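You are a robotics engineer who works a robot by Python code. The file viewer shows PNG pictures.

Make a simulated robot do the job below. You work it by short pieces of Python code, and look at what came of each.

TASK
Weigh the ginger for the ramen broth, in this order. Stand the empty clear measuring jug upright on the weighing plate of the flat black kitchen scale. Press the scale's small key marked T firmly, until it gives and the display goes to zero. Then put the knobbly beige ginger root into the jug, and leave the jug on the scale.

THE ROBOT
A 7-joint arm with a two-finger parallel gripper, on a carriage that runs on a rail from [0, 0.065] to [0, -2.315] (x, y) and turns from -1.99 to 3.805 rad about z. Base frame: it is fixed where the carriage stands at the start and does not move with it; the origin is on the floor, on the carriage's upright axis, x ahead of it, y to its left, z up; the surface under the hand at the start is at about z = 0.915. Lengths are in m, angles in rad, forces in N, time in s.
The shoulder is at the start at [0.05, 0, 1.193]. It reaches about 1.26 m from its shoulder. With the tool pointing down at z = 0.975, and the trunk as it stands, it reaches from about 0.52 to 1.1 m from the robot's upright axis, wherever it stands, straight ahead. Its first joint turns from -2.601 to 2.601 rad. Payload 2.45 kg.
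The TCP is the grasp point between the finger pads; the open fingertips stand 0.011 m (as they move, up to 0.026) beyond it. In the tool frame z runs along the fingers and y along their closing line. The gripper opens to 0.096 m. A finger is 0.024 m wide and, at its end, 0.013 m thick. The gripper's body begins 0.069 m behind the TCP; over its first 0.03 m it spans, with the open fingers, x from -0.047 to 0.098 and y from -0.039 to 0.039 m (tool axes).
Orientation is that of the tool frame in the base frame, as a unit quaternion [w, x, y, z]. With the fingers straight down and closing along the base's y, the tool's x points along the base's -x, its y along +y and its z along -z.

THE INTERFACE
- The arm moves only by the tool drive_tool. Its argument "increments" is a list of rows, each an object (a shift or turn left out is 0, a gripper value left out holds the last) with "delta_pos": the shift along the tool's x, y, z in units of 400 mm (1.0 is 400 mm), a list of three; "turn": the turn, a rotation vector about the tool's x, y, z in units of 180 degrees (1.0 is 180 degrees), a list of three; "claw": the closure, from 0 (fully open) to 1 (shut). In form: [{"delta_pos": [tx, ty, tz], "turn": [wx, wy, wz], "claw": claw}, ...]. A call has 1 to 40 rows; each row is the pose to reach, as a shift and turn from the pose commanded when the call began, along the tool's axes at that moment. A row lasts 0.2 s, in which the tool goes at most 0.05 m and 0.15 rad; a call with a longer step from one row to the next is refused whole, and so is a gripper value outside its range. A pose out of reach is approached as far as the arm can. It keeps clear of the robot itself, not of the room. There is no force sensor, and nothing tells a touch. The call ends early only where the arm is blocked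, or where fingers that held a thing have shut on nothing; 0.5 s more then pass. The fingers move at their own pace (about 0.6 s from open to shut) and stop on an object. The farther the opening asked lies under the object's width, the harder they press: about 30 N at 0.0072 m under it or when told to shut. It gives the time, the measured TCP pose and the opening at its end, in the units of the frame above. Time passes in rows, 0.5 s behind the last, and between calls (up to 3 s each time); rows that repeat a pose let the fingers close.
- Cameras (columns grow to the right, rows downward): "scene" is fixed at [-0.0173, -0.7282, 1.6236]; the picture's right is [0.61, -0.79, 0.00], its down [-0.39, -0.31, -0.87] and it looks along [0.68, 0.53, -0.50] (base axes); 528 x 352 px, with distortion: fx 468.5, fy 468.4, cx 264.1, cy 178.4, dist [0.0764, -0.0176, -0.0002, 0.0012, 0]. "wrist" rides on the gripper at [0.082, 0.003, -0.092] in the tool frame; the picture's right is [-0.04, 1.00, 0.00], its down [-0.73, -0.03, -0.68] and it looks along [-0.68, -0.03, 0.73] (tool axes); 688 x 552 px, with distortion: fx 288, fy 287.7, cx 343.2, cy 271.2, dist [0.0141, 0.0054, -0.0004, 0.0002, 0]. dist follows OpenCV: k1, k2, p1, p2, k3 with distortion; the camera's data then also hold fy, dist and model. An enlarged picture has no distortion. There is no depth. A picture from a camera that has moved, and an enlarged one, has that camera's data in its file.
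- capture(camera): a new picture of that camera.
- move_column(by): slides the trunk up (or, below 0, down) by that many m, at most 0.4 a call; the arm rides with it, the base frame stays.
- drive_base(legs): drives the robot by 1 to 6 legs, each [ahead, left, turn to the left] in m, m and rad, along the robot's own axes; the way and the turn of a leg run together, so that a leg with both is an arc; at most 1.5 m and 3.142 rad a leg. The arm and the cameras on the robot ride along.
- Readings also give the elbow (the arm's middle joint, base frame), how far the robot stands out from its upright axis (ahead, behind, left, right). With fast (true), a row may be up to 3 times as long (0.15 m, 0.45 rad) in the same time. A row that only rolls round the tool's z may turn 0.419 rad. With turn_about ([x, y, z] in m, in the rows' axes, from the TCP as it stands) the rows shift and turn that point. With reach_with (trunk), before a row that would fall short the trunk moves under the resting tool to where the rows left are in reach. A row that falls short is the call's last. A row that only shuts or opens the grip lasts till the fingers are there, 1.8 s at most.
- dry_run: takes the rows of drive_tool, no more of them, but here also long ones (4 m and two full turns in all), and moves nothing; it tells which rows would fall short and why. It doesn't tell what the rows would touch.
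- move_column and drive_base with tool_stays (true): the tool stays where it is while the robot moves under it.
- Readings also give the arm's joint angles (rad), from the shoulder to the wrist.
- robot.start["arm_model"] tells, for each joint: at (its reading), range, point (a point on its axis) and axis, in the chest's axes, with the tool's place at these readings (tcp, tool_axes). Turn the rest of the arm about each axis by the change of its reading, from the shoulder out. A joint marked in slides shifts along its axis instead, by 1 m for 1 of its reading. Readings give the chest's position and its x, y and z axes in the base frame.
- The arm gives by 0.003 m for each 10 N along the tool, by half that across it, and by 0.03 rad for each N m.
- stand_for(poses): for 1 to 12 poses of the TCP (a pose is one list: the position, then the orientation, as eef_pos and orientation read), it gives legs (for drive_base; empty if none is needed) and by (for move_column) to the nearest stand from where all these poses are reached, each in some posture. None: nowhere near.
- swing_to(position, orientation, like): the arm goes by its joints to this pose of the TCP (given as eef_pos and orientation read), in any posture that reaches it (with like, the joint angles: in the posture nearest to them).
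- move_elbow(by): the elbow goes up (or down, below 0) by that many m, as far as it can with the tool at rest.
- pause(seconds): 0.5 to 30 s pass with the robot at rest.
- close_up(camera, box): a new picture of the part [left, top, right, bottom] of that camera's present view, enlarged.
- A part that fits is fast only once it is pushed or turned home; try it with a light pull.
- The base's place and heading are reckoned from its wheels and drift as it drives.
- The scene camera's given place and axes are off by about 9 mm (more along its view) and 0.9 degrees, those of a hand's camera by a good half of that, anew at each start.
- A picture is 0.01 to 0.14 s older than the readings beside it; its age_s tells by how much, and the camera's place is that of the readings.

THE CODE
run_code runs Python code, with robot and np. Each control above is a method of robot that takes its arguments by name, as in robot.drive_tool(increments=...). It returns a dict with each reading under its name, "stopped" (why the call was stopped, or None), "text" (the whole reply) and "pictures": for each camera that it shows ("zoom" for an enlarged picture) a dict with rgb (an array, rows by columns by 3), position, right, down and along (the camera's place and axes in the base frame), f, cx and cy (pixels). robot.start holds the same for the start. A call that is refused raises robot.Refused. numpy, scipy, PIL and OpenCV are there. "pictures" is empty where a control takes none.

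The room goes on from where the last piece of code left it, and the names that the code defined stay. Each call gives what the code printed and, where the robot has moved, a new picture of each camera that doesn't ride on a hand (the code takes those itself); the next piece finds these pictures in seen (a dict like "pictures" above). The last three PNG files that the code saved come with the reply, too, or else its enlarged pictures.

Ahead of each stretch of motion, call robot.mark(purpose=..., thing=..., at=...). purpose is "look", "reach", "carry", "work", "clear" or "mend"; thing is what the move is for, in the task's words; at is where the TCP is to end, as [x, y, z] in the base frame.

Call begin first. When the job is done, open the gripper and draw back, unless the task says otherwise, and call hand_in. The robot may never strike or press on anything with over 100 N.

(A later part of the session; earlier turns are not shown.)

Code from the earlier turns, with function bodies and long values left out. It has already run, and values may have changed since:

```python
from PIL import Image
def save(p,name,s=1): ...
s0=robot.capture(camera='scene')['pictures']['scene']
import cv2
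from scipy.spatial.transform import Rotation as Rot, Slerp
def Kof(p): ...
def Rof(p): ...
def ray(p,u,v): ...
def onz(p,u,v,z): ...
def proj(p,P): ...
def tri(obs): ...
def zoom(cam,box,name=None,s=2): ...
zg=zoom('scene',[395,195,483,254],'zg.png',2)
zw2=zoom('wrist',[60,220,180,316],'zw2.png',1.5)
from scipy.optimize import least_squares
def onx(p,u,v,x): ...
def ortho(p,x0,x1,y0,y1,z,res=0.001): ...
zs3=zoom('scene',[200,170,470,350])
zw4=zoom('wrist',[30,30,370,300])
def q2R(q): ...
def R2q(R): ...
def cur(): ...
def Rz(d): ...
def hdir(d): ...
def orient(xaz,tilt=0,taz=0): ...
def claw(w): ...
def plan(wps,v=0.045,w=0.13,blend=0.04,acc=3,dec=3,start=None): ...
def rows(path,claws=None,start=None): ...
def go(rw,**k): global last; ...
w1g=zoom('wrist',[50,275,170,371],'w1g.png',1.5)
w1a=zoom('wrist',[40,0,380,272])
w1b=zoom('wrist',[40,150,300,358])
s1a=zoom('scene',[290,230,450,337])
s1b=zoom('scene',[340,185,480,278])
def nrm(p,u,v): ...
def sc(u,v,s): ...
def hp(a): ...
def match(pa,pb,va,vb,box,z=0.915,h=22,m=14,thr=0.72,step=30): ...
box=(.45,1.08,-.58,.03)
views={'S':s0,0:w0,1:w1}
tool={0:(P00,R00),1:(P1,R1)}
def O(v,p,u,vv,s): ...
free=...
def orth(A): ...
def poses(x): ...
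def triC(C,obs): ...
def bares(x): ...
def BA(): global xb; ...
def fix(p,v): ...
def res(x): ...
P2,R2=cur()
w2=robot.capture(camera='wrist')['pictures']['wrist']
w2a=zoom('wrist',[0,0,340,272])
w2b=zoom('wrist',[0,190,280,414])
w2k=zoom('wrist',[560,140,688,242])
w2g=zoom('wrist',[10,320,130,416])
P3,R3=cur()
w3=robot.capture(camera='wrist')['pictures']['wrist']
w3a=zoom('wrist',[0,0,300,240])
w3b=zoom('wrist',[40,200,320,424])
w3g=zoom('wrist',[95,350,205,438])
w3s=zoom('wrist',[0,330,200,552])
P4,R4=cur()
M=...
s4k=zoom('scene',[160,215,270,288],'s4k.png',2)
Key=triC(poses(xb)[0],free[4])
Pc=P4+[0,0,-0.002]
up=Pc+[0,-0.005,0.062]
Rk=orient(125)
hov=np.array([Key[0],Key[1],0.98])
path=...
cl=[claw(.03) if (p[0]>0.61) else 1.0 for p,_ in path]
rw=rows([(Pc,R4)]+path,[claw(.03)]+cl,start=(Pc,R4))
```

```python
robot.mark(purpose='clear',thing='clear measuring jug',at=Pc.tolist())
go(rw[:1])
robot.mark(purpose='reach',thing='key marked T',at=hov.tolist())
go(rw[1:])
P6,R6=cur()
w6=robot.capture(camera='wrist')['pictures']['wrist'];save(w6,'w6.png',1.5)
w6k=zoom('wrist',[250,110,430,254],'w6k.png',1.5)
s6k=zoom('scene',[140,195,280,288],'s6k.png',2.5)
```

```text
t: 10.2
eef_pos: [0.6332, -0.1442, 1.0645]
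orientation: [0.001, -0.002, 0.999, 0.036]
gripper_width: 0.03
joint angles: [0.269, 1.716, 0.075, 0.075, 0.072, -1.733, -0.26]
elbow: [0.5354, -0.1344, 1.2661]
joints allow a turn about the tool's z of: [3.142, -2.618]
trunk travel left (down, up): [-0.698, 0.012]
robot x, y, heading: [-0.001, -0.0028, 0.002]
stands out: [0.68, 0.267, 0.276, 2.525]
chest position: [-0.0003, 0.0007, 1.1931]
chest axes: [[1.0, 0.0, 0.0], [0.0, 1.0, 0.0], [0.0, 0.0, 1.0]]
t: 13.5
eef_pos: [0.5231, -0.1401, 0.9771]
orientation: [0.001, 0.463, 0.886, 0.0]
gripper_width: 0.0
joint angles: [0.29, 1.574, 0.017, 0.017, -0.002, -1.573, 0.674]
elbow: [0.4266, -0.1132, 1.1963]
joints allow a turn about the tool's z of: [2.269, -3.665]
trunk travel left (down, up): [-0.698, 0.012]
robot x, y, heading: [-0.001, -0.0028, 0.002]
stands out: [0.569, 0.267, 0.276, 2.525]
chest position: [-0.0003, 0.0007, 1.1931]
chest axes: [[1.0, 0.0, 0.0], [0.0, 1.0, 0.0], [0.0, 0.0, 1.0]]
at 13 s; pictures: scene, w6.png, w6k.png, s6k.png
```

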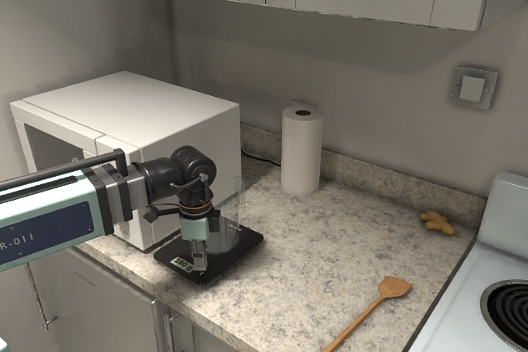

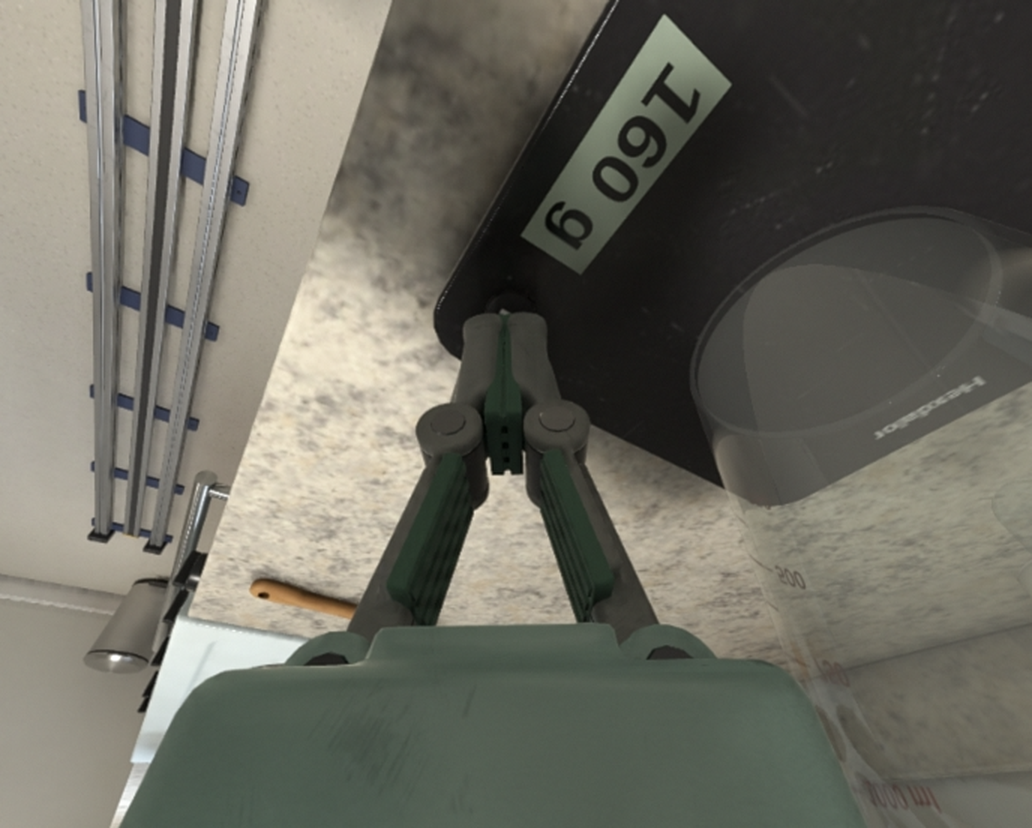

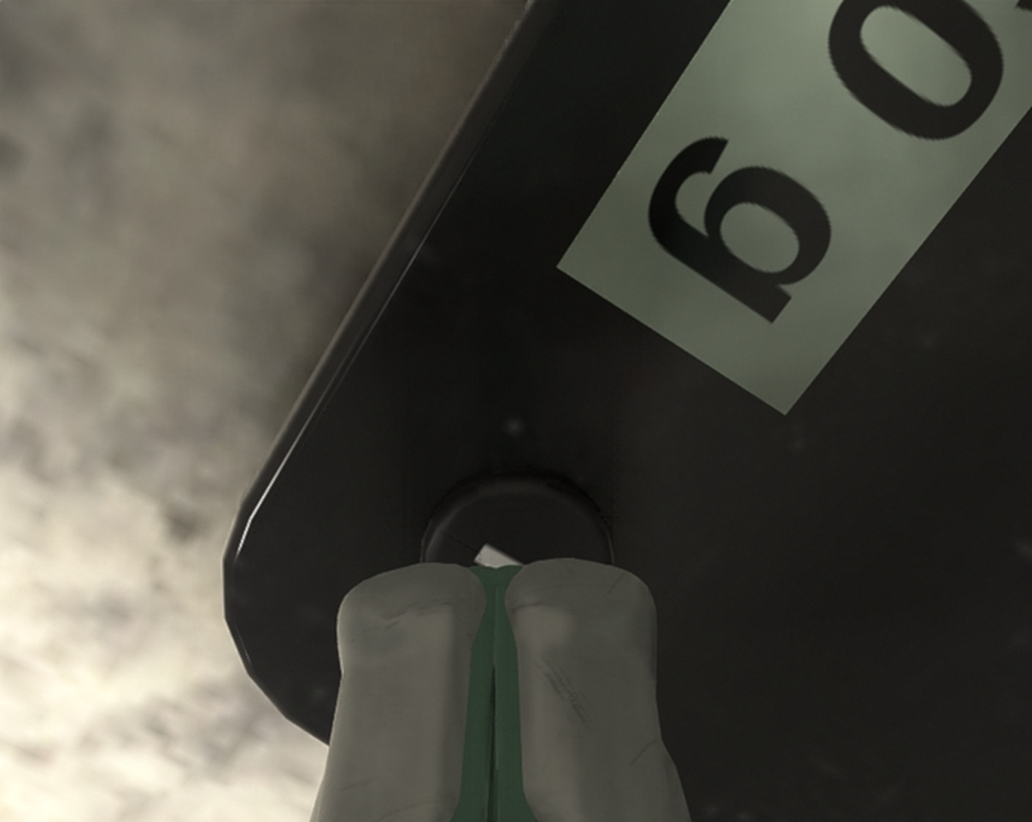

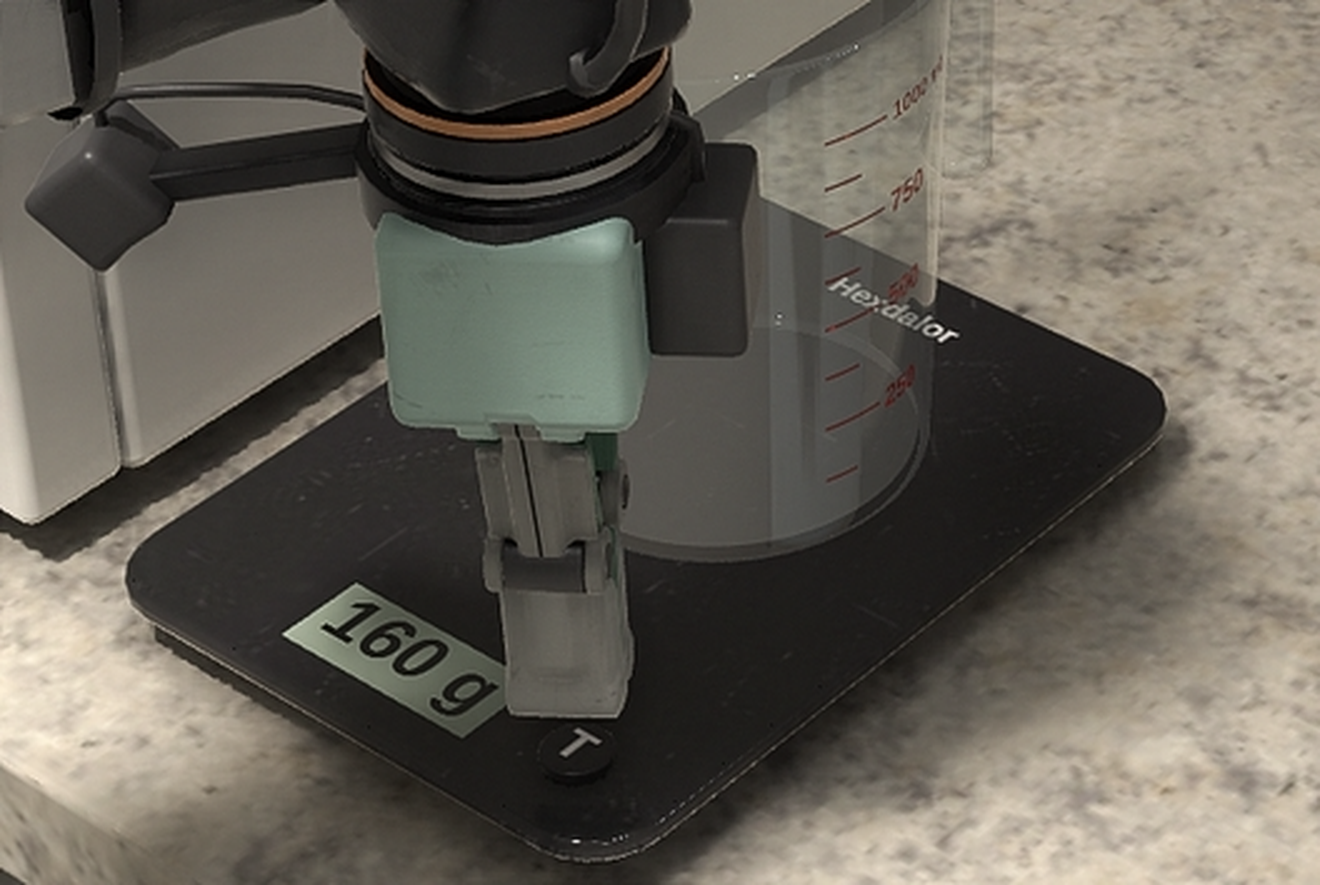

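```python
views[4]=w6;tool[4]=(P6,R6)
free[0].append(O(4,w6,732,84,1.5));free[1].append(O(4,w6k,786,415,1.5));free[2].append(O(4,w6k,556,267,1.5));free[3].append(O(4,w6,665,14,1.5))
BA()
C,T=poses(xb);Key=triC(C,free[4])
print('key-TCP',Key-T[4][0])
b=fix(w6k,4);print(onz(b,*sc(422,560,1.5),.9325),onz(b,*sc(613,550,1.5),.9325),onz(b,*sc(517,478,1.5),.9338))
def ontoolx(p,u,v,Tt,x):
    o=Tt[1].inv().apply(p['position']-Tt[0]);d=Tt[1].inv().apply(ray(p,u,v));return o+d*(x-o[0])/d[0]
def ontooly(p,u,v,Tt,y):
    o=Tt[1].inv().apply(p['position']-Tt[0]);d=Tt[1].inv().apply(ray(p,u,v));return o+d*(y-o[1])/d[1]
print('tip',ontoolx(b,*sc(496,567,1.5),T[4],.0122))
a=fix(s6k,'S')
for n,u,v,y in [('tipL',510,716,-.011),('tipR',618,718,-.011),('bodyL',393,420,-.039),('bodyR',632,430,-.039),('bodyTop',378,220,-.039),('box lo',745,354,-.018),('box hi',748,205,-.018),('cam lo',103,271,-.01),('cam out',25,205,-.01),('cam in',172,212,-.01),('bracket',360,178,-.005),('flange',357,160,0),('flangeR',690,170,0)]:
    print(n,ontooly(a,*sc(u,v,2.5),T[4],y))
pts=[onz(a,*sc(u,v,2.5),.9305)[:2] for u,v in [(640,552),(720,562),(800,552),(870,522),(915,480)]]
c=fix(w6,4);pts+=[onz(c,*sc(u,v,1.5),.9305)[:2] for u,v in [(690,375),(715,310),(780,250),(850,215),(920,206)]]
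pts=np.array(pts);s=least_squares(lambda x:np.hypot(*(pts-x[:2]).T)-x[2],[.63,-.087,.05]);print(s.x,s.fun);JS=s.x[:2]
```

```text
rms 0.4884508942616031 
scene [-0.0059  0.0027  0.0131  0.0031  0.0117  0.0029] 
wrist [ 0.0016 -0.0009  0.0018 -0.0052  0.0076 -0.0001] 
Z,g [ 0.9121  0.0122  0.0123  0.0135 -0.0345 -0.0189] 
noise [[ 0.0002 -0.0001 -0.0001  0.0015  0.0001  0.0008]
 [ 0.0004  0.0001 -0.0002 -0.0013 -0.     -0.0014]
 [-0.0001 -0.0002  0.0005  0.0008 -0.0017 -0.0002]
 [ 0.0001  0.0003 -0.0001  0.0012  0.0003 -0.0005]
 [-0.0007 -0.0002  0.0001 -0.0003  0.0007  0.0016]]
[ 0.5366 -0.0551  0.9296]
[ 0.5366 -0.1158  0.9301]
[ 0.5126 -0.116   0.9303]
[ 0.5127 -0.0554  0.9299]
[ 0.5249 -0.1411  0.9334]
[ 0.7009 -0.0856  0.9296]
[ 0.9896 -0.0865  1.1424]
key-TCP [ 0.0025 -0.0008 -0.0438]
[ 0.5165 -0.1444  0.9325] [ 0.5307 -0.1339  0.9325] [ 0.519  -0.132   0.9338]
tip [0.0122 0.0005 0.0229]
tipL [ 0.0103 -0.011   0.0251]
tipR [-0.0141 -0.011   0.0248]
bodyL [ 0.0223 -0.039  -0.0782]
bodyR [-0.0273 -0.039  -0.0772]
bodyTop [ 0.0211 -0.039  -0.1283]
box lo [-0.0484 -0.018  -0.0818]
box hi [-0.0508 -0.018  -0.1197]
cam lo [ 0.0884 -0.01   -0.0932]
cam out [ 0.103  -0.01   -0.1097]
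cam in [ 0.072  -0.01   -0.1088]
bracket [ 0.0327 -0.005  -0.1152]
flange [ 0.0343 -0.     -0.1163]
flangeR [-0.0361 -0.     -0.1159]
[ 0.635  -0.0876  0.0513] [-0.0007 -0.0002  0.0004  0.0003 -0.0001 -0.0003  0.0001  0.0004  0.0007
 -0.0006]
at 13 s; pictures: none, as the robot has not moved
```

```python
press=P6+[0.0018,0.0,-0.0255]
path=plan([(P6+[0.0018,0,-0.012],R6),(press,R6)],v=0.008,blend=0.004,acc=1.5,dec=3)
robot.mark(purpose='work',thing='key marked T',at=press.tolist())
go(rows(path,1.0))
P7,R7=cur()
w7=robot.capture(camera='wrist')['pictures']['wrist'];save(w7,'w7.png',1.5)
s7k=zoom('scene',[155,235,243,294],'s7k.png',2)
```

```text
t: 14.8
eef_pos: [0.5259, -0.1414, 0.9586]
orientation: [0.002, 0.463, 0.886, 0.0]
gripper_width: 0.0
joint angles: [0.29, 1.532, 0.017, 0.017, 0.0, -1.529, 0.672]
elbow: [0.4296, -0.1088, 1.1768]
joints allow a turn about the tool's z of: [2.269, -3.665]
trunk travel left (down, up): [-0.698, 0.012]
robot x, y, heading: [-0.001, -0.0028, 0.002]
stands out: [0.572, 0.267, 0.277, 2.525]
chest position: [-0.0008, 0.001, 1.1934]
chest axes: [[1.0, 0.0001, 0.0005], [-0.0001, 1.0, -0.0003], [-0.0005, 0.0003, 1.0]]
at 15 s; pictures: scene, w7.png, s7k.png
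```

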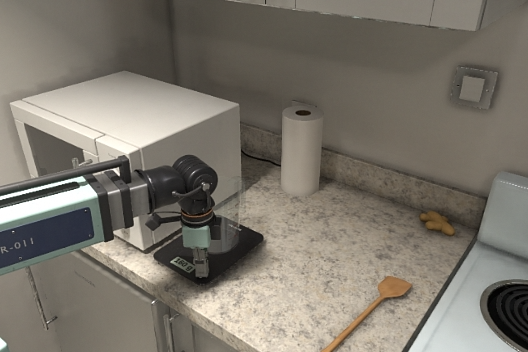

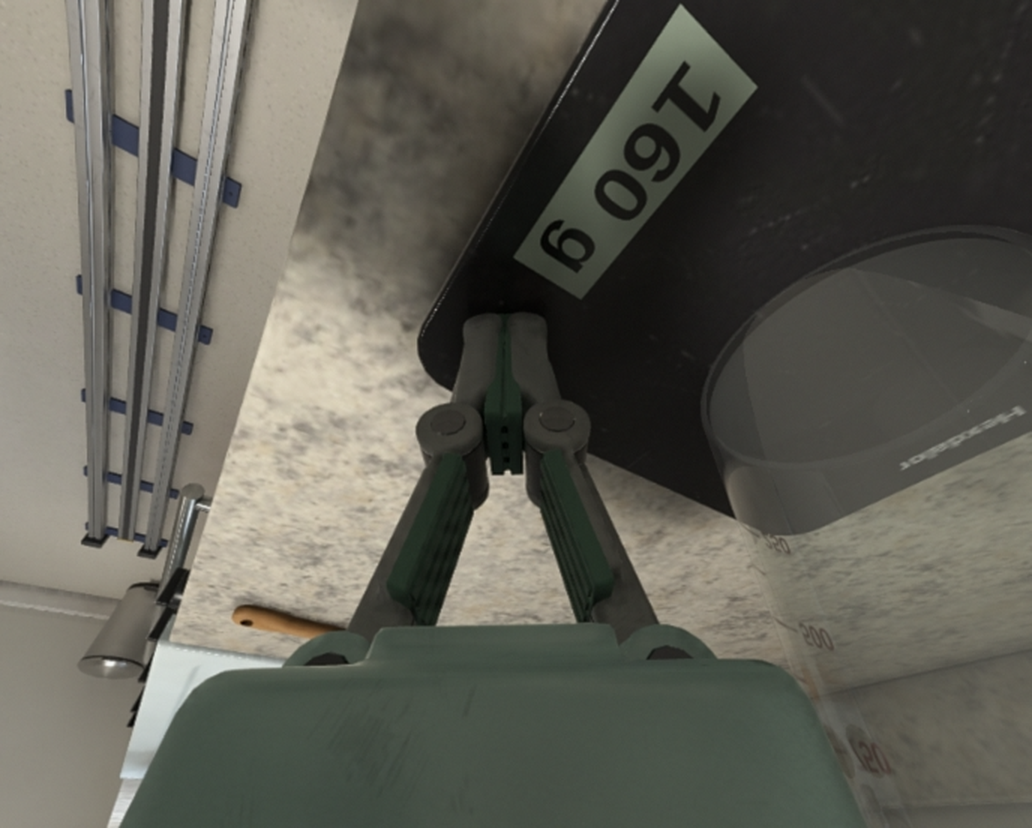

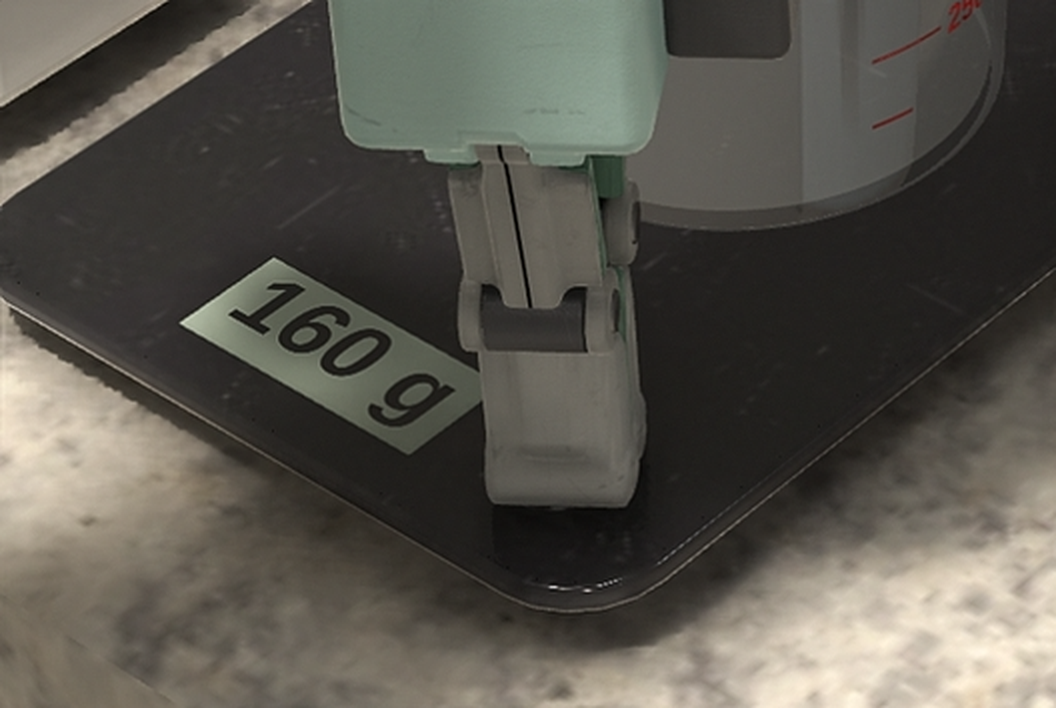

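```python
def rect(p,q):
    H=Kof(q)@np.linalg.inv(Kof(p));return cv2.warpPerspective(np.asarray(p['rgb']).astype(np.uint8),H,q['rgb'].shape[1::-1],flags=cv2.INTER_CUBIC)
q=zoom('scene',[186,262,216,282])
a=np.vstack([rect(s4k,q),np.asarray(q['rgb'])]).astype(float)
Image.fromarray((255*np.clip(a/120,0,1)**.7).astype(np.uint8)).resize((792,1062)).save('k.png')
for u,v in [(490,503),(628,507)]: print(ontooly(fix(s7k,'S'),*sc(u,v,2),(P7,R7),-.011))
```

```text
[ 0.0113 -0.011   0.0262]
[-0.0134 -0.011   0.0262]
at 15 s; pictures: k.png
```

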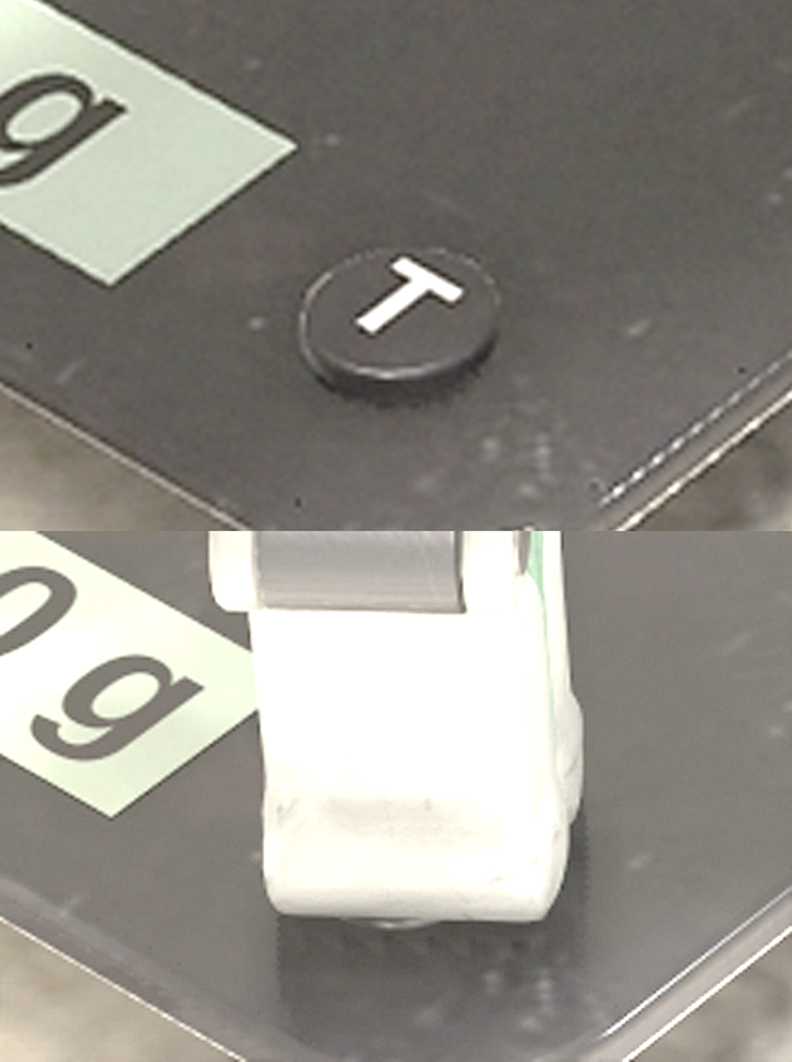

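```python
st=(press,R6)
go(rows([(press+[0,0,dz],R6) for dz in (-0.003,-0.0035,0.004,0.018,0.032,0.04)],1.0,start=st))
P8,R8=cur()
s8k=zoom('scene',[140,195,280,288],'s8k.png',2)
```

```text
t: 16.5
eef_pos: [0.5255, -0.1405, 0.9932]
orientation: [0.002, 0.463, 0.886, -0.001]
gripper_width: 0.0
joint angles: [0.286, 1.604, 0.017, 0.017, -0.002, -1.602, 0.675]
elbow: [0.4277, -0.1098, 1.2066]
joints allow a turn about the tool's z of: [2.269, -3.665]
trunk travel left (down, up): [-0.698, 0.012]
robot x, y, heading: [-0.001, -0.0028, 0.002]
stands out: [0.571, 0.267, 0.276, 2.525]
chest position: [-0.0003, 0.0007, 1.1931]
chest axes: [[1.0, 0.0, 0.0], [0.0, 1.0, 0.0], [0.0, 0.0, 1.0]]
at 17 s; pictures: scene, s8k.png
```

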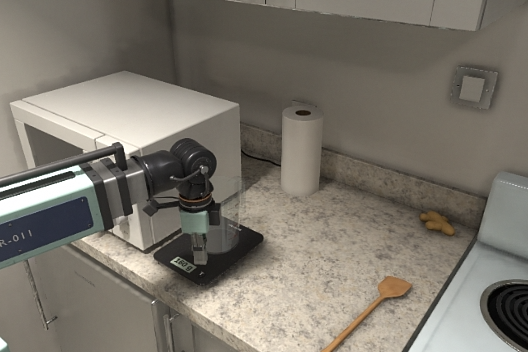

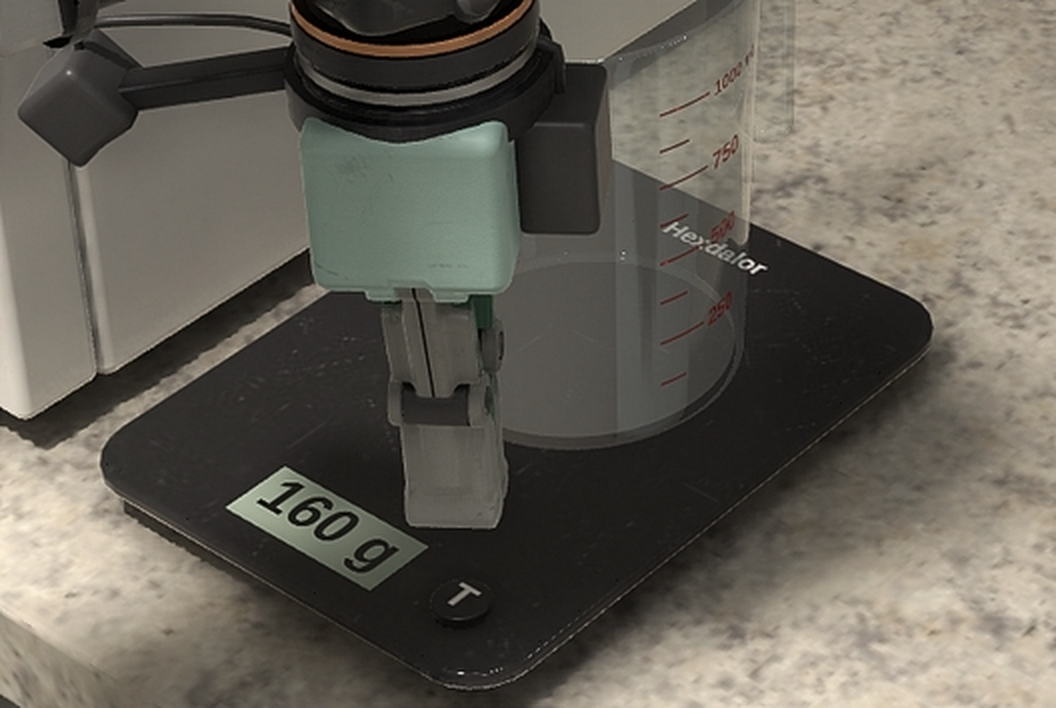

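```python
r=robot.pause(seconds=1.5);print(r['t'])
s8k=zoom('scene',[140,195,280,288],'s8k.png',2)
```

```text
18.0
at 18 s; pictures: scene, s8k.png
```

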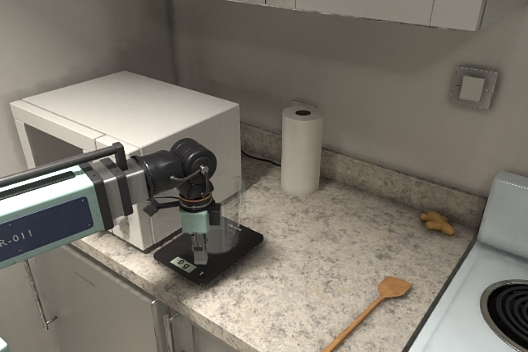

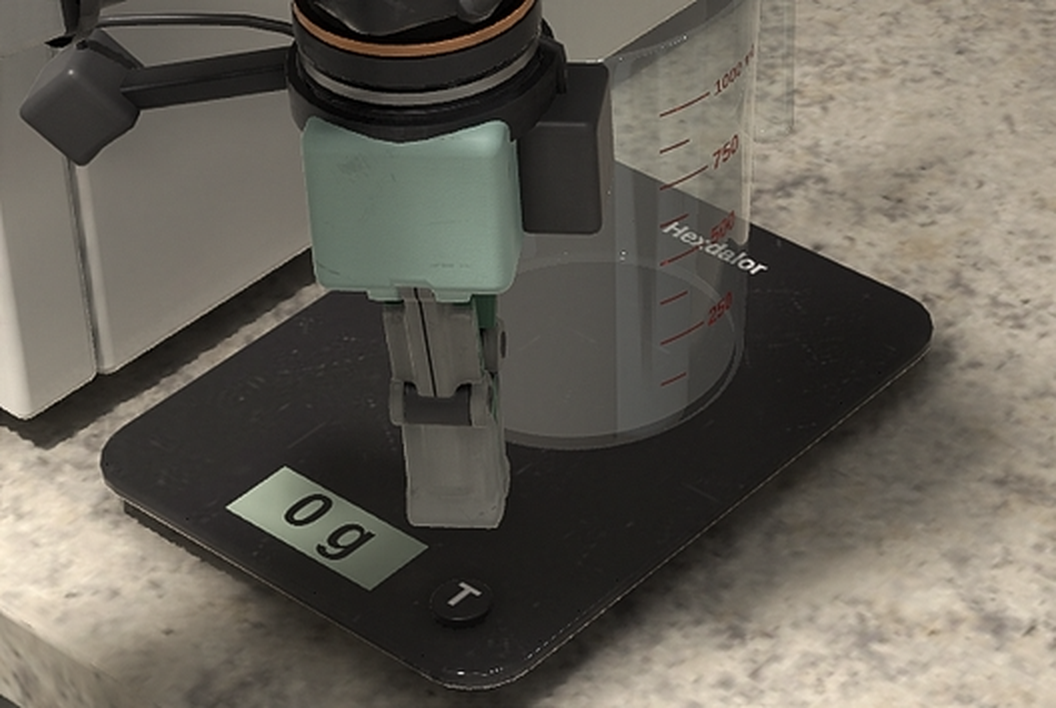

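```python
last=r
gv=[(zg,'S'),(zw2,0),(w1g,1),(w2g,2),(w3g,3)]
def gmask(p):
    h=cv2.cvtColor(cv2.GaussianBlur(np.asarray(p['rgb']).astype(np.uint8),(0,0),1),cv2.COLOR_RGB2HSV)
    m=((h[...,1]>105)&(h[...,0]>10)&(h[...,0]<28)&(h[...,2]>25)).astype(np.uint8)
    n,l,s,_=cv2.connectedComponentsWithStats(m);return (l==1+s[1:,4].argmax())
xs=np.arange(.98,1.1,.001);ys=np.arange(-.55,-.40,.001);zs=np.arange(.905,.96,.001)
V=np.stack(np.meshgrid(xs,ys,zs,indexing='ij'),-1).reshape(-1,3)
def carve(gv):
    W=V
    for p,v in gv:
        m=gmask(p);uv=np.round(proj(fix(p,v),W)).astype(int)
        ok=(uv[:,0]>=0)&(uv[:,0]<m.shape[1])&(uv[:,1]>=0)&(uv[:,1]<m.shape[0]);W=W[ok];uv=uv[ok];W=W[m[uv[:,1],uv[:,0]]]
    return W
W=carve(gv);print(len(W),W.min(0),W.max(0),W.mean(0))
def hmap(W,name):
    H=np.zeros((len(xs),len(ys)))
    np.maximum.at(H,(np.round((W[:,0]-xs[0])*1000).astype(int),np.round((W[:,1]-ys[0])*1000).astype(int)),W[:,2]-.905)
    im=cv2.resize(cv2.applyColorMap((H[::-1,::-1]/.05*255).clip(0,255).astype(np.uint8),cv2.COLORMAP_TURBO),None,fx=6,fy=6,interpolation=0)
    for x in np.arange(.99,1.1,.01):
        v=int((xs[-1]-x)*6000+3);cv2.line(im,(0,v),(2000,v),(255,255,255));cv2.putText(im,'%.2f'%x,(0,v-2),0,.45,(255,255,255))
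    for y in np.arange(-.54,-.40,.01):
        u=int((ys[-1]-y)*6000+3);cv2.line(im,(u,0),(u,2000),(255,255,255));cv2.putText(im,'%.2f'%y,(u+1,12),0,.4,(255,255,255))
    cv2.imwrite(name,im)
hmap(W,'g.png')
save(w3s,'w3s.png',1.5)
s8s=zoom('scene',[378,155,528,275],'s8s.png',2)
a=fix(zg,'S');print('splash base',onz(a,0,35,xb[12]),onz(a,990/2,412/2,xb[12]))
```

```text
163928 [ 0.98  -0.52   0.905] [ 1.093 -0.426  0.959] [ 1.0315 -0.4714  0.9273]
splash base [ 1.0844 -0.3369  0.9121] [ 1.0857 -0.5584  0.9121]
at 18 s; pictures: g.png, w3s.png, s8s.png
```

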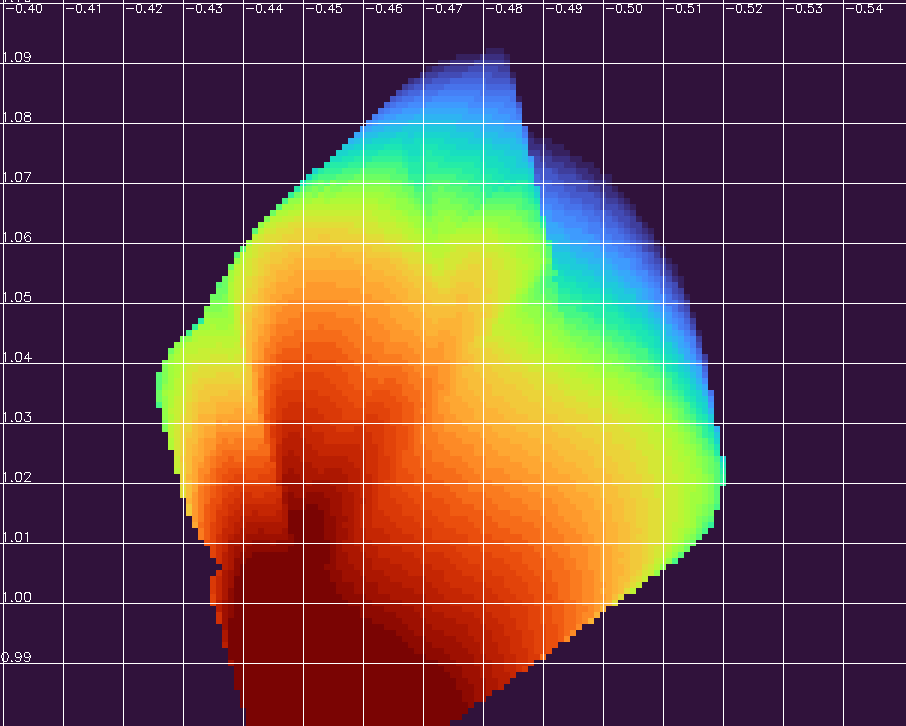

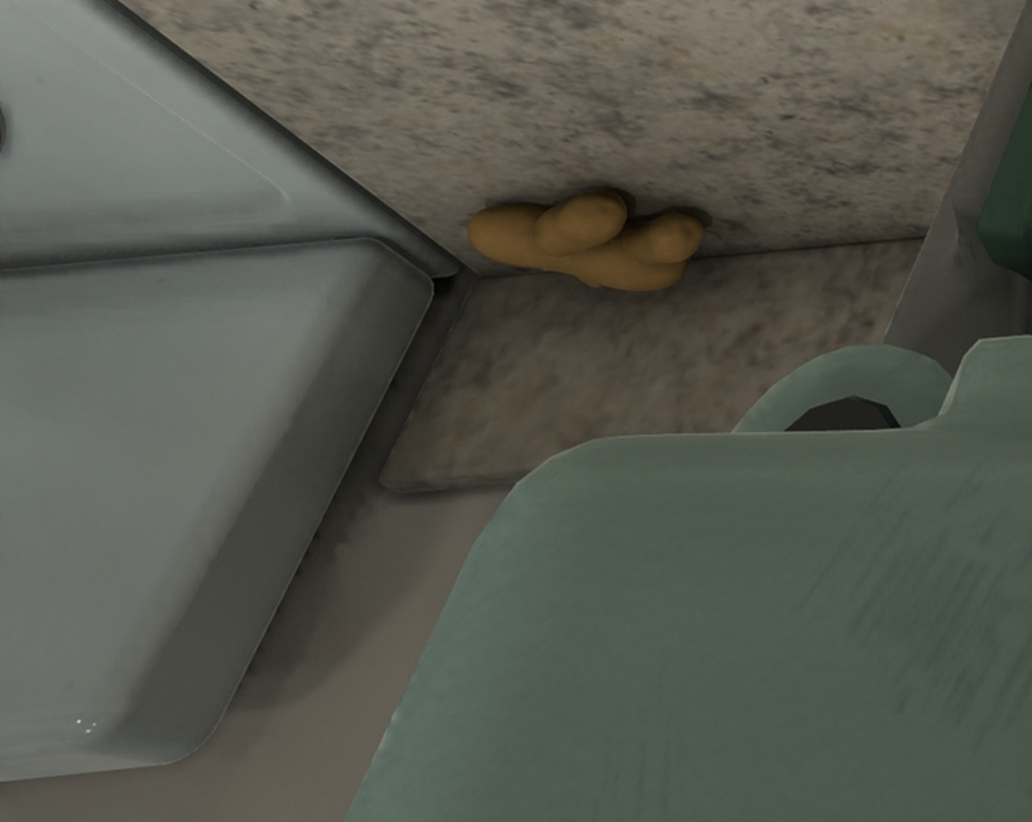

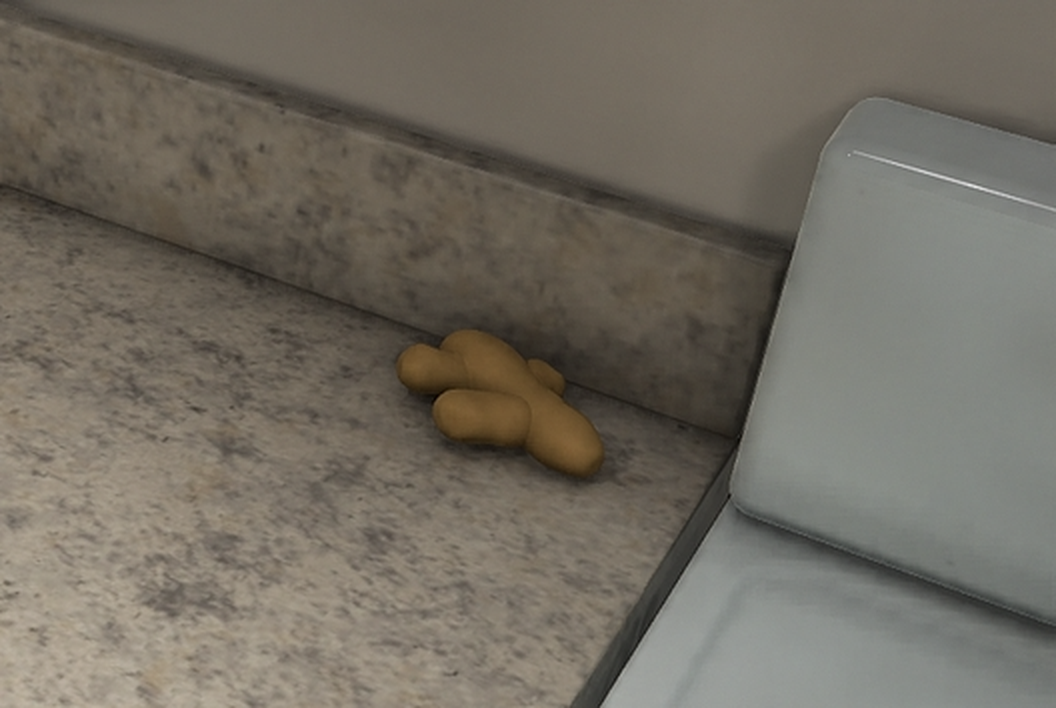

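```python
C,T=poses(xb)
gp3={}
for n,a,b,c in [('A',(668,437,52),(335,388),(295,285)),('B',(440,245,55),(660,497),(680,510)),('C',(425,363,52),(530,373),(658,355)),('D',(347,268,48),(680,437),(790,469)),('E',(610,298,30),(525,510),(447,462))]:
    X,e=tri([(fix(zg,'S'),*sc(*a[:2],2)),(fix(zw2,0),*sc(*b,1.5)),(fix(w1g,1),*sc(*c,1.5))])
    rr=a[2]/2/zg['f']*np.dot(X-C['S'][0],C['S'][1][:,2]);gp3[n]=(X,rr);print(n,X,e,rr)
a=fix(s8s,'S');b=fix(w3s,3)
print('panel low',tri([(a,*sc(738,510,2)),(b,*sc(372,240,1.5))]))
print('panel top',tri([(a,*sc(848,155,2)),(b,*sc(85,724,1.5))]))
print('splash corner',tri([(a,*sc(737,438,2)),(b,*sc(478,277,1.5))]))
print('splash top',tri([(a,*sc(785,258,2)),(b,*sc(382,480,1.5))]))
for z in(.912,.92,.93): print('stove edge',onz(a,*sc(603,705,2),z),onz(a,*sc(728,498,2),z),onz(b,*sc(120,10,1.5),z))
d=gp3['B'][0]-gp3['A'][0];print(np.degrees(np.arctan2(d[1],d[0])),np.linalg.norm(d))
print('coil',onz(fix(s0,'S'),481,310,.92),onz(fix(s0,'S'),505,281,.92))
```

```text
A [ 1.0167 -0.5111  0.925 ] [0.0003, 0.0007, 0.001] 0.010696234187983707
B [ 1.0547 -0.449   0.9263] [0.0003, 0.0001, 0.0002] 0.011878427468700894
C [ 1.014  -0.4607  0.9232] [0.0005, 0.0007, 0.001] 0.010929774758120346
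D [ 1.0365 -0.4353  0.9241] [0.0003, 0.0001, 0.0004] 0.010330326282250288
E [ 1.0571 -0.4852  0.9267] [0.0006, 0.0003, 0.0004] 0.006386539817022974
panel low (array([ 1.0295, -0.5739,  0.9163]), [0.0007, 0.0007])
panel top (array([ 1.0283, -0.5773,  1.0857]), [0.0002, 0.0002])
splash corner (array([ 1.0847, -0.5583,  0.9127]), [0.0004, 0.0004])
splash top (array([ 1.0856, -0.5576,  1.0014]), [0.0018, 0.0018])
stove edge [ 0.8803 -0.5681  0.912 ] [ 1.0406 -0.5675  0.912 ] [ 0.86   -0.5601  0.912 ]
stove edge [ 0.8701 -0.5698  0.92  ] [ 1.0286 -0.5692  0.92  ] [ 0.8506 -0.5473  0.92  ]
stove edge [ 0.8574 -0.5719  0.93  ] [ 1.0136 -0.5713  0.93  ] [ 0.8387 -0.5313  0.93  ]
58.51045799764801 0.07272672111737943
coil [ 0.798  -0.6417  0.92  ] [ 0.9161 -0.6571  0.92  ]
at 18 s; pictures: none, as the robot has not moved
```

```python
def boxpts(x0,x1,y0,y1,z0,z1,d=0.005):
    g=[np.linspace(a,b,max(2,int(abs(b-a)/d)+2)) for a,b in((x0,x1),(y0,y1),(z0,z1))]
    P=np.stack(np.meshgrid(*g,indexing='ij'),-1);m=np.ones(P.shape[:3],bool);m[1:-1,1:-1,1:-1]=False;return P[m]
def hand(w):
    zt=np.interp(w,[0,.02,.035,.05,.096],[.0255,.026,.026,.025,.011]);zk=zt-.0445;F=[]
    for sg in(-1,1):
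        prof=[(w/2,zt),(w/2+.006,zt),(w/2+.011,zt-.002),(w/2+.013,zt-.006),(w/2+.015,zt-.022),(w/2+.017,zk+.007),(w/2+.0205,zk),(w/2+.019,zk-.006),((w/2+.019+.035)/2,(zk-.078)/2),(.035,-.072)]
        F+=[(x*(1 if i<5 else 1.17),sg*y,z) for i,(y,z) in enumerate(prof) for x in(-.012,0,.012)]
    cam=Rot.from_euler('y',45,degrees=True).apply(boxpts(-.015,.015,-.013,.019,-.015,.015))+[.087,0,-.104]
    fl=[(.038*np.cos(a),.038*np.sin(a),z) for a in np.arange(0,6.28,.2) for z in np.arange(-.17,-.114,.008)]
    return dict(fing=np.array(F),body=boxpts(-.027,.027,-.039,.039,-.128,-.073),box=boxpts(-.048,-.026,-.024,.024,-.125,-.078),cam=np.vstack([cam,boxpts(.03,.08,-.007,.009,-.125,-.104)]),fl=np.array(fl))
def dbox(P,lo,hi): return np.linalg.norm(np.maximum(np.maximum(np.array(lo)-P,P-np.array(hi)),0),axis=1).min()
def clear(p,r,w):
    H=np.vstack(list(hand(w).values()));P=p+r.apply(H);wr=(p+r.apply([0,0,-.217]))[None]
    pan=([1.027,-1.3,.9],[1.11,-.568,1.095])
    return np.array([dbox(P,*pan),dbox(wr,*pan)-.065,dbox(P,[1.084,-.56,.9],[1.2,0,1.002]),1.103-P[:,0].max(),P[:,2].min()-xb[12]])
def gor(az,tilt,roll): return Rot.from_rotvec(hdir(az)*np.radians(-roll))*orient(az,tilt,az)
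A=gp3['A'][0];ga=58.5
def gpose(az,tilt,roll,s=0.006,w=.042,gap=.002):
    r=gor(az,tilt,roll);c=A+hdir(ga)*s
    zt=r.apply([0,0,1]);p=c-zt*.02
    p=p+zt*((gap-clear(p,r,w)[4])/zt[2]);return p,r
for az,tilt,roll in[(58,30,0),(52,30,7),(50,30,8),(48,30,6),(52,20,7),(55,30,12)]:
    p,r=gpose(az,tilt,roll);wr=p+r.apply([0,0,-.217])
    print(az,tilt,roll,p,clear(p,r,.042),'contact',r.inv().apply(A+hdir(ga)*.006-p),np.linalg.norm(wr-[.05,0,1.193]))
Gg,Rgg=gpose(51,30,8)
Ri=orient(-40,17,140)
print(robot.stand_for(poses=[Gg.tolist()+R2q(Rgg),[.62,-.075,1.015]+R2q(Ri),[.62,-.075,1.19]+R2q(Ri)])['text'])
```

```text
58 30 0 [ 1.0146 -0.5144  0.9422] [0.     0.0132 0.0299 0.0489 0.002 ] contact [-0.     -0.      0.0199] 1.0928985893777445
52 30 7 [ 1.0106 -0.5137  0.9453] [0.0117 0.0427 0.0333 0.0523 0.002 ] contact [0.     0.     0.0236] 1.0550086120887057
50 30 8 [ 1.0099 -0.5133  0.9457] [0.0124 0.0481 0.0341 0.0531 0.002 ] contact [-0.     -0.      0.0241] 1.0472483872248342
48 30 6 [ 1.0106 -0.5131  0.9449] [0.0119 0.045  0.0338 0.0528 0.002 ] contact [ 0.     -0.      0.0231] 1.0505282144364068
52 20 7 [ 1.0133 -0.5103  0.9453] [0.0155 0.031  0.0317 0.0471 0.002 ] contact [-0.     -0.      0.0217] 1.0558411513496841
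55 30 12 [ 1.0085 -0.514   0.9472] [0.0135 0.0534 0.0347 0.0537 0.002 ] contact [-0.     -0.      0.0262] 1.0428831162776948
legs: [[0.0, -0.3749, 0.0]]
by: 0.0
at 18 s; pictures: scene
```

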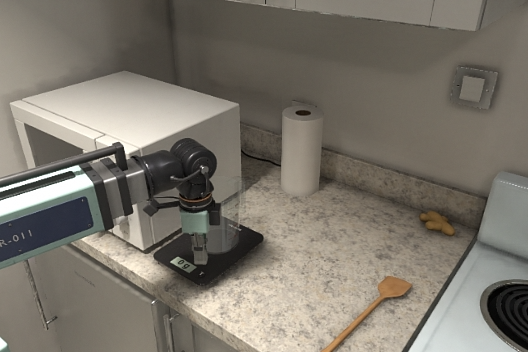

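```python
from scipy.optimize import minimize
def gspheres(A,ga):
    f,l=hdir(ga),hdir(ga+90);S=[]
    for s,t,z,r in[(0,0,0,.011),(.01,0,0,.013),(.03,0,0,.012),(.05,0,.001,.0135),(.062,0,.001,.0135),(.073,0,.001,.012),(.0416,.0286,-.002,.011),(.032,.017,-.001,.011),(.075,.0227,-.001,.0105),(.043,-.021,.002,.007),(.052,-.018,.002,.007)]:
        S.append(np.r_[A+f*s+l*t+[0,0,z],r])
    return np.array(S)
ZP=0.930;ZR=ZP+.1445;ZF=ZP+.005
def djug(P,c=None):
    c=JS if c is None else c
    r=np.hypot(*(P[:,:2]-c).T);a=np.array([.0485,ZP]);b=np.array([.0585,ZR]);Q=np.c_[r,P[:,2]]
    t=np.clip((Q-a)@(b-a)/((b-a)@(b-a)),0,1);return np.linalg.norm(Q-a-t[:,None]*(b-a),axis=1)-.0018
def gin(S,c=None):
    c=JS if c is None else c
    return (.0467+(S[:,2]-ZP)*.069-np.hypot(*(S[:,:2]-c).T)-S[:,3])
def insert(St,psi,lean,w=.038,mh=.006,mg=.002):
    r=orient(psi,lean,psi+180);H=r.apply(np.vstack(list(hand(w).values())));S=np.c_[r.apply(St[:,:3]),St[:,3]];best=None
    z0=ZF-(S[:,2]-S[:,3]).min()
    for dz in np.arange(0,.08,.002):
        for a in np.arange(-.04,.011,.002):
            for b in np.arange(-.008,.0081,.002):
                p=np.r_[JS,z0+dz]+hdir(psi)*a+hdir(psi+90)*b
                g=gin(S+np.r_[p,0]).min()
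                if g<mg: continue
                h=djug(H+p).min()
                if h>mh and(best is None or min(h-mh,g-mg)>best[0]): best=(min(h-mh,g-mg),dz,a,b,h,g,p)
        if best: return best
for tilt in(0,10,15,20,25):
    p,r=gpose(55,tilt,3);S=gspheres(A,ga);St=np.c_[r.inv().apply(S[:,:3]-p),S[:,3]]
    print('tilt',tilt,clear(p,r,.042),r.inv().apply(A+hdir(ga)*.006-p))
    for lean in(10,15,20,25,30):
        b=insert(St,-40,lean);print('   ',lean,None if b is None else np.array(b[1:6]))
```

```text
tilt 0 [0.0203 0.0298 0.0229 0.0107 0.002 ] [-0.    -0.     0.016]
    10 None
    15 None
    20 None
    25 None
    30 None
tilt 10 [0.0079 0.0165 0.0276 0.0246 0.002 ] [-0.    -0.     0.018]
    10 None
    15 None
    20 None
    25 [ 0.072  -0.018   0.      0.0063  0.0021]
    30 [ 0.05   -0.012  -0.004   0.006   0.0023]
tilt 15 [0.0071 0.0148 0.0297 0.0322 0.002 ] [0.     0.     0.0189]
    10 None
    15 None
    20 [ 0.072  -0.018  -0.002   0.0061  0.0025]
    25 [ 0.052  -0.016   0.      0.0068  0.0021]
    30 [ 0.026  -0.01   -0.004   0.0061  0.0025]
tilt 20 [0.0069 0.017  0.0301 0.0402 0.002 ] [-0.      0.      0.0198]
    10 None
    15 [ 0.078  -0.02    0.      0.0073  0.0021]
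    20 [ 0.046  -0.016  -0.002   0.0061  0.0021]
    25 [ 0.028  -0.014   0.      0.0071  0.0021]
    30 [ 0.018  -0.01    0.      0.006   0.0026]
tilt 25 [0.0068 0.0216 0.0306 0.0484 0.002 ] [-0.      0.      0.0206]
    10 [ 0.072  -0.022   0.      0.0065  0.002 ]
    15 [ 0.052 -0.018 -0.002  0.006  0.003]
    20 [ 0.02   -0.016   0.      0.0061  0.002 ]
    25 [ 0.012  -0.008  -0.004   0.0066  0.0028]
    30 [ 0.014  -0.008   0.      0.0064  0.0043]
at 18 s; pictures: none, as the robot has not moved
```

```python
for az,tilt,roll in[(50,40,4),(48,45,4),(46,45,3),(50,50,5)]:
    p,r=gpose(az,tilt,roll,s=.011);S=gspheres(A,ga);St=np.c_[r.inv().apply(S[:,:3]-p),S[:,3]]
    print(az,tilt,roll,p,clear(p,r,.042),r.inv().apply(A+hdir(ga)*.006-p))
    for lean in(5,15):
        b=insert(St,-40,lean,w=.035);print('   ',lean,None if b is None else np.array(b[1:6]))
Gg,Rgg=gpose(49,43,4,s=.011)
robot.mark(purpose='reach',thing='ginger root',at=Gg.tolist())
last=robot.drive_base(legs=[[0,-0.28,0]]);print(last['text'])
preg=Gg+[-0.042,-0.022,0.05]
p0,r0=cur()
path=plan([(preg+[-0.12,0.02,0.03],Rgg),(preg,Rgg)],v=0.042,w=0.13)
for p,r in path: print(p,clear(p,r,.042))
rw=rows(path,claw(.042));print(robot.dry_run(increments=rw)['text'])
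print(robot.dry_run(increments=rows([(preg,Rgg),(Gg,Rgg)]))['text'])
```

```text
50 40 4 [ 1.0116 -0.5126  0.9432] [0.01   0.0498 0.0317 0.0507 0.002 ] [-0.0038  0.0007  0.0207]
    5 [ 0.036  -0.018  -0.002   0.006   0.0021]
    15 [ 0.     -0.01   -0.004   0.0071  0.0035]
48 45 4 [ 1.0098 -0.5139  0.9424] [0.0095 0.0628 0.0332 0.0522 0.002 ] [-0.0035  0.0009  0.0213]
    5 [ 0.032  -0.014  -0.004   0.0067  0.0021]
    15 [ 0.     -0.01   -0.004   0.0083  0.0043]
46 45 3 [ 1.01   -0.5133  0.942 ] [0.0099 0.0644 0.0333 0.0523 0.002 ] [-0.0035  0.0011  0.0207]
    5 [ 0.04   -0.016  -0.004   0.0061  0.0027]
    15 [ 0.     -0.008  -0.006   0.0074  0.0038]
50 50 5 [ 1.0083 -0.5163  0.9419] [0.0076 0.0699 0.0344 0.0534 0.002 ] [-0.0032  0.0007  0.0227]
    5 [ 0.002  -0.012  -0.004   0.006   0.0024]
    15 [ 0.     -0.006  -0.004   0.0104  0.0062]
t: 20.1
eef_pos: [0.5257, -0.4192, 0.993]
orientation: [0.001, 0.466, 0.885, -0.001]
gripper_width: 0.0
joint angles: [0.288, 1.604, 0.017, 0.017, -0.002, -1.602, 0.674]
elbow: [0.4298, -0.3948, 1.2063]
trunk travel left (down, up): [-0.698, 0.012]
robot x, y, heading: [-0.0003, -0.2769, -0.008]
stands out: [0.572, 0.267, 0.552, 2.249]
chest position: [0.0008, -0.2761, 1.1941]
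chest axes: [[1.0, -0.0051, -0.0001], [0.0051, 1.0, 0.0], [0.0001, 0.0, 1.0]]
[ 0.5324 -0.4212  0.9936] [0.464  0.4636 0.5086 0.5235 0.0556]
[ 0.5485 -0.426   0.9951] [0.448  0.4468 0.4928 0.5081 0.0561]
[ 0.5742 -0.4337  0.9975] [0.4236 0.4214 0.467  0.4843 0.0569]
[ 0.6028 -0.4422  1.0001] [0.3954 0.3952 0.4389 0.4575 0.0582]
[ 0.6313 -0.4507  1.0027] [0.3676 0.371  0.4116 0.43   0.0597]
[ 0.6599 -0.4592  1.0054] [0.3399 0.3487 0.3848 0.4031 0.0616]
[ 0.6884 -0.4677  1.008 ] [0.3109 0.3283 0.3586 0.3768 0.0637]
[ 0.717  -0.4762  1.0106] [0.2826 0.3095 0.3286 0.3476 0.0662]
[ 0.7455 -0.4847  1.0133] [0.2552 0.292  0.2989 0.3178 0.0691]
[ 0.7741 -0.4932  1.0159] [0.2263 0.275  0.2696 0.2885 0.0723]
[ 0.8026 -0.5017  1.0185] [0.1955 0.2583 0.2409 0.2596 0.0757]
[ 0.8316 -0.5101  1.0207] [0.164  0.2408 0.2118 0.2305 0.079 ]
[ 0.8653 -0.5178  1.0177] [0.1292 0.2132 0.178  0.1968 0.0768]
[ 0.9044 -0.5247  1.0088] [0.0903 0.1742 0.1388 0.1578 0.0681]
[ 0.9392 -0.5305  1.0001] [0.057  0.1384 0.104  0.123  0.0594]
[ 0.9606 -0.5341  0.9948] [0.0375 0.1164 0.0826 0.1016 0.054 ]
[ 0.9686 -0.5354  0.9928] [0.03   0.1082 0.0745 0.0935 0.052 ]
every row is in reach
every row is in reach
at 20 s; pictures: scene
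```

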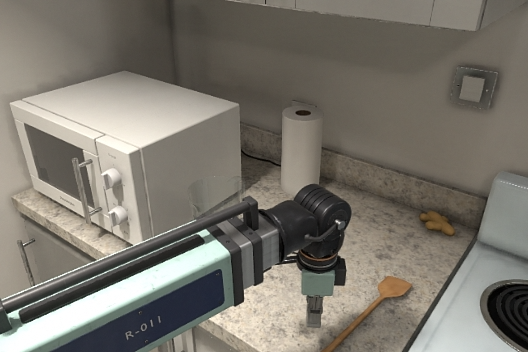

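```python
P9,R9=cur()
w9=robot.capture(camera='wrist')['pictures']['wrist'];w9a=zoom('wrist',[230,0,688,366])
refs=[(fix(s1a,'S'),'S'),(fix(w1a,1),1),(fix(w2a,2),2),(fix(zs3,'S'),'S'),(fix(s1b,'S'),'S'),(fix(zw4,0),0),(fix(w1b,1),1),(fix(s8s,'S'),'S')]
def drift(pic,box,refs=refs,step=30):
    b=fix(pic,'W');a_=[];b_=[]
    for p,v in refs:
        for va,na,vb,nb,d in match(p,b,v,'W',box,z=xb[12],step=step):
            dd=Rof(p)@np.r_[na,1];X=p['position']+dd*(xb[12]-p['position'][2])/dd[2];a_.append(X[:2]);b_.append((X+d)[:2])
    a_=np.array(a_);b_=np.array(b_);c=a_.mean(0)
    s=least_squares(lambda x:(a_+x[:2]+x[2]*((a_-c)@np.array([[0,1],[-1,0]]))+x[3]*(a_-c)-b_).ravel(),np.zeros(4),loss='soft_l1',f_scale=.001)
    print('at',c,'shift,rot,scale',s.x);return c,s.x
drift(w9a,(.45,.85,-.58,-.15))
s9=zoom('scene',[270,265,360,335],'s9.png',2)
print(proj(fix(s9,'S'),[P9+R9.apply([x,-.011,.0255]) for x in(.011,-.0137)])*2)
```

```text
S W 28 [0.0008 0.0014 0.    ]
1 W 28 [0.0007 0.0011 0.    ]
2 W 17 [0.0007 0.0011 0.    ]
S W 29 [0.0006 0.0011 0.    ]
S W 3 [0.0007 0.0016 0.    ]
0 W 9 [0.0006 0.0013 0.    ]
1 W 9 [0.0008 0.0013 0.    ]
S W 2 [0.0006 0.0015 0.    ]
at [ 0.7221 -0.413 ] shift,rot,scale [0.0007 0.0012 0.0031 0.0011]
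[[440.1017 622.5062]
 [581.1403 627.8608]]
at 20 s; pictures: s9.png
```

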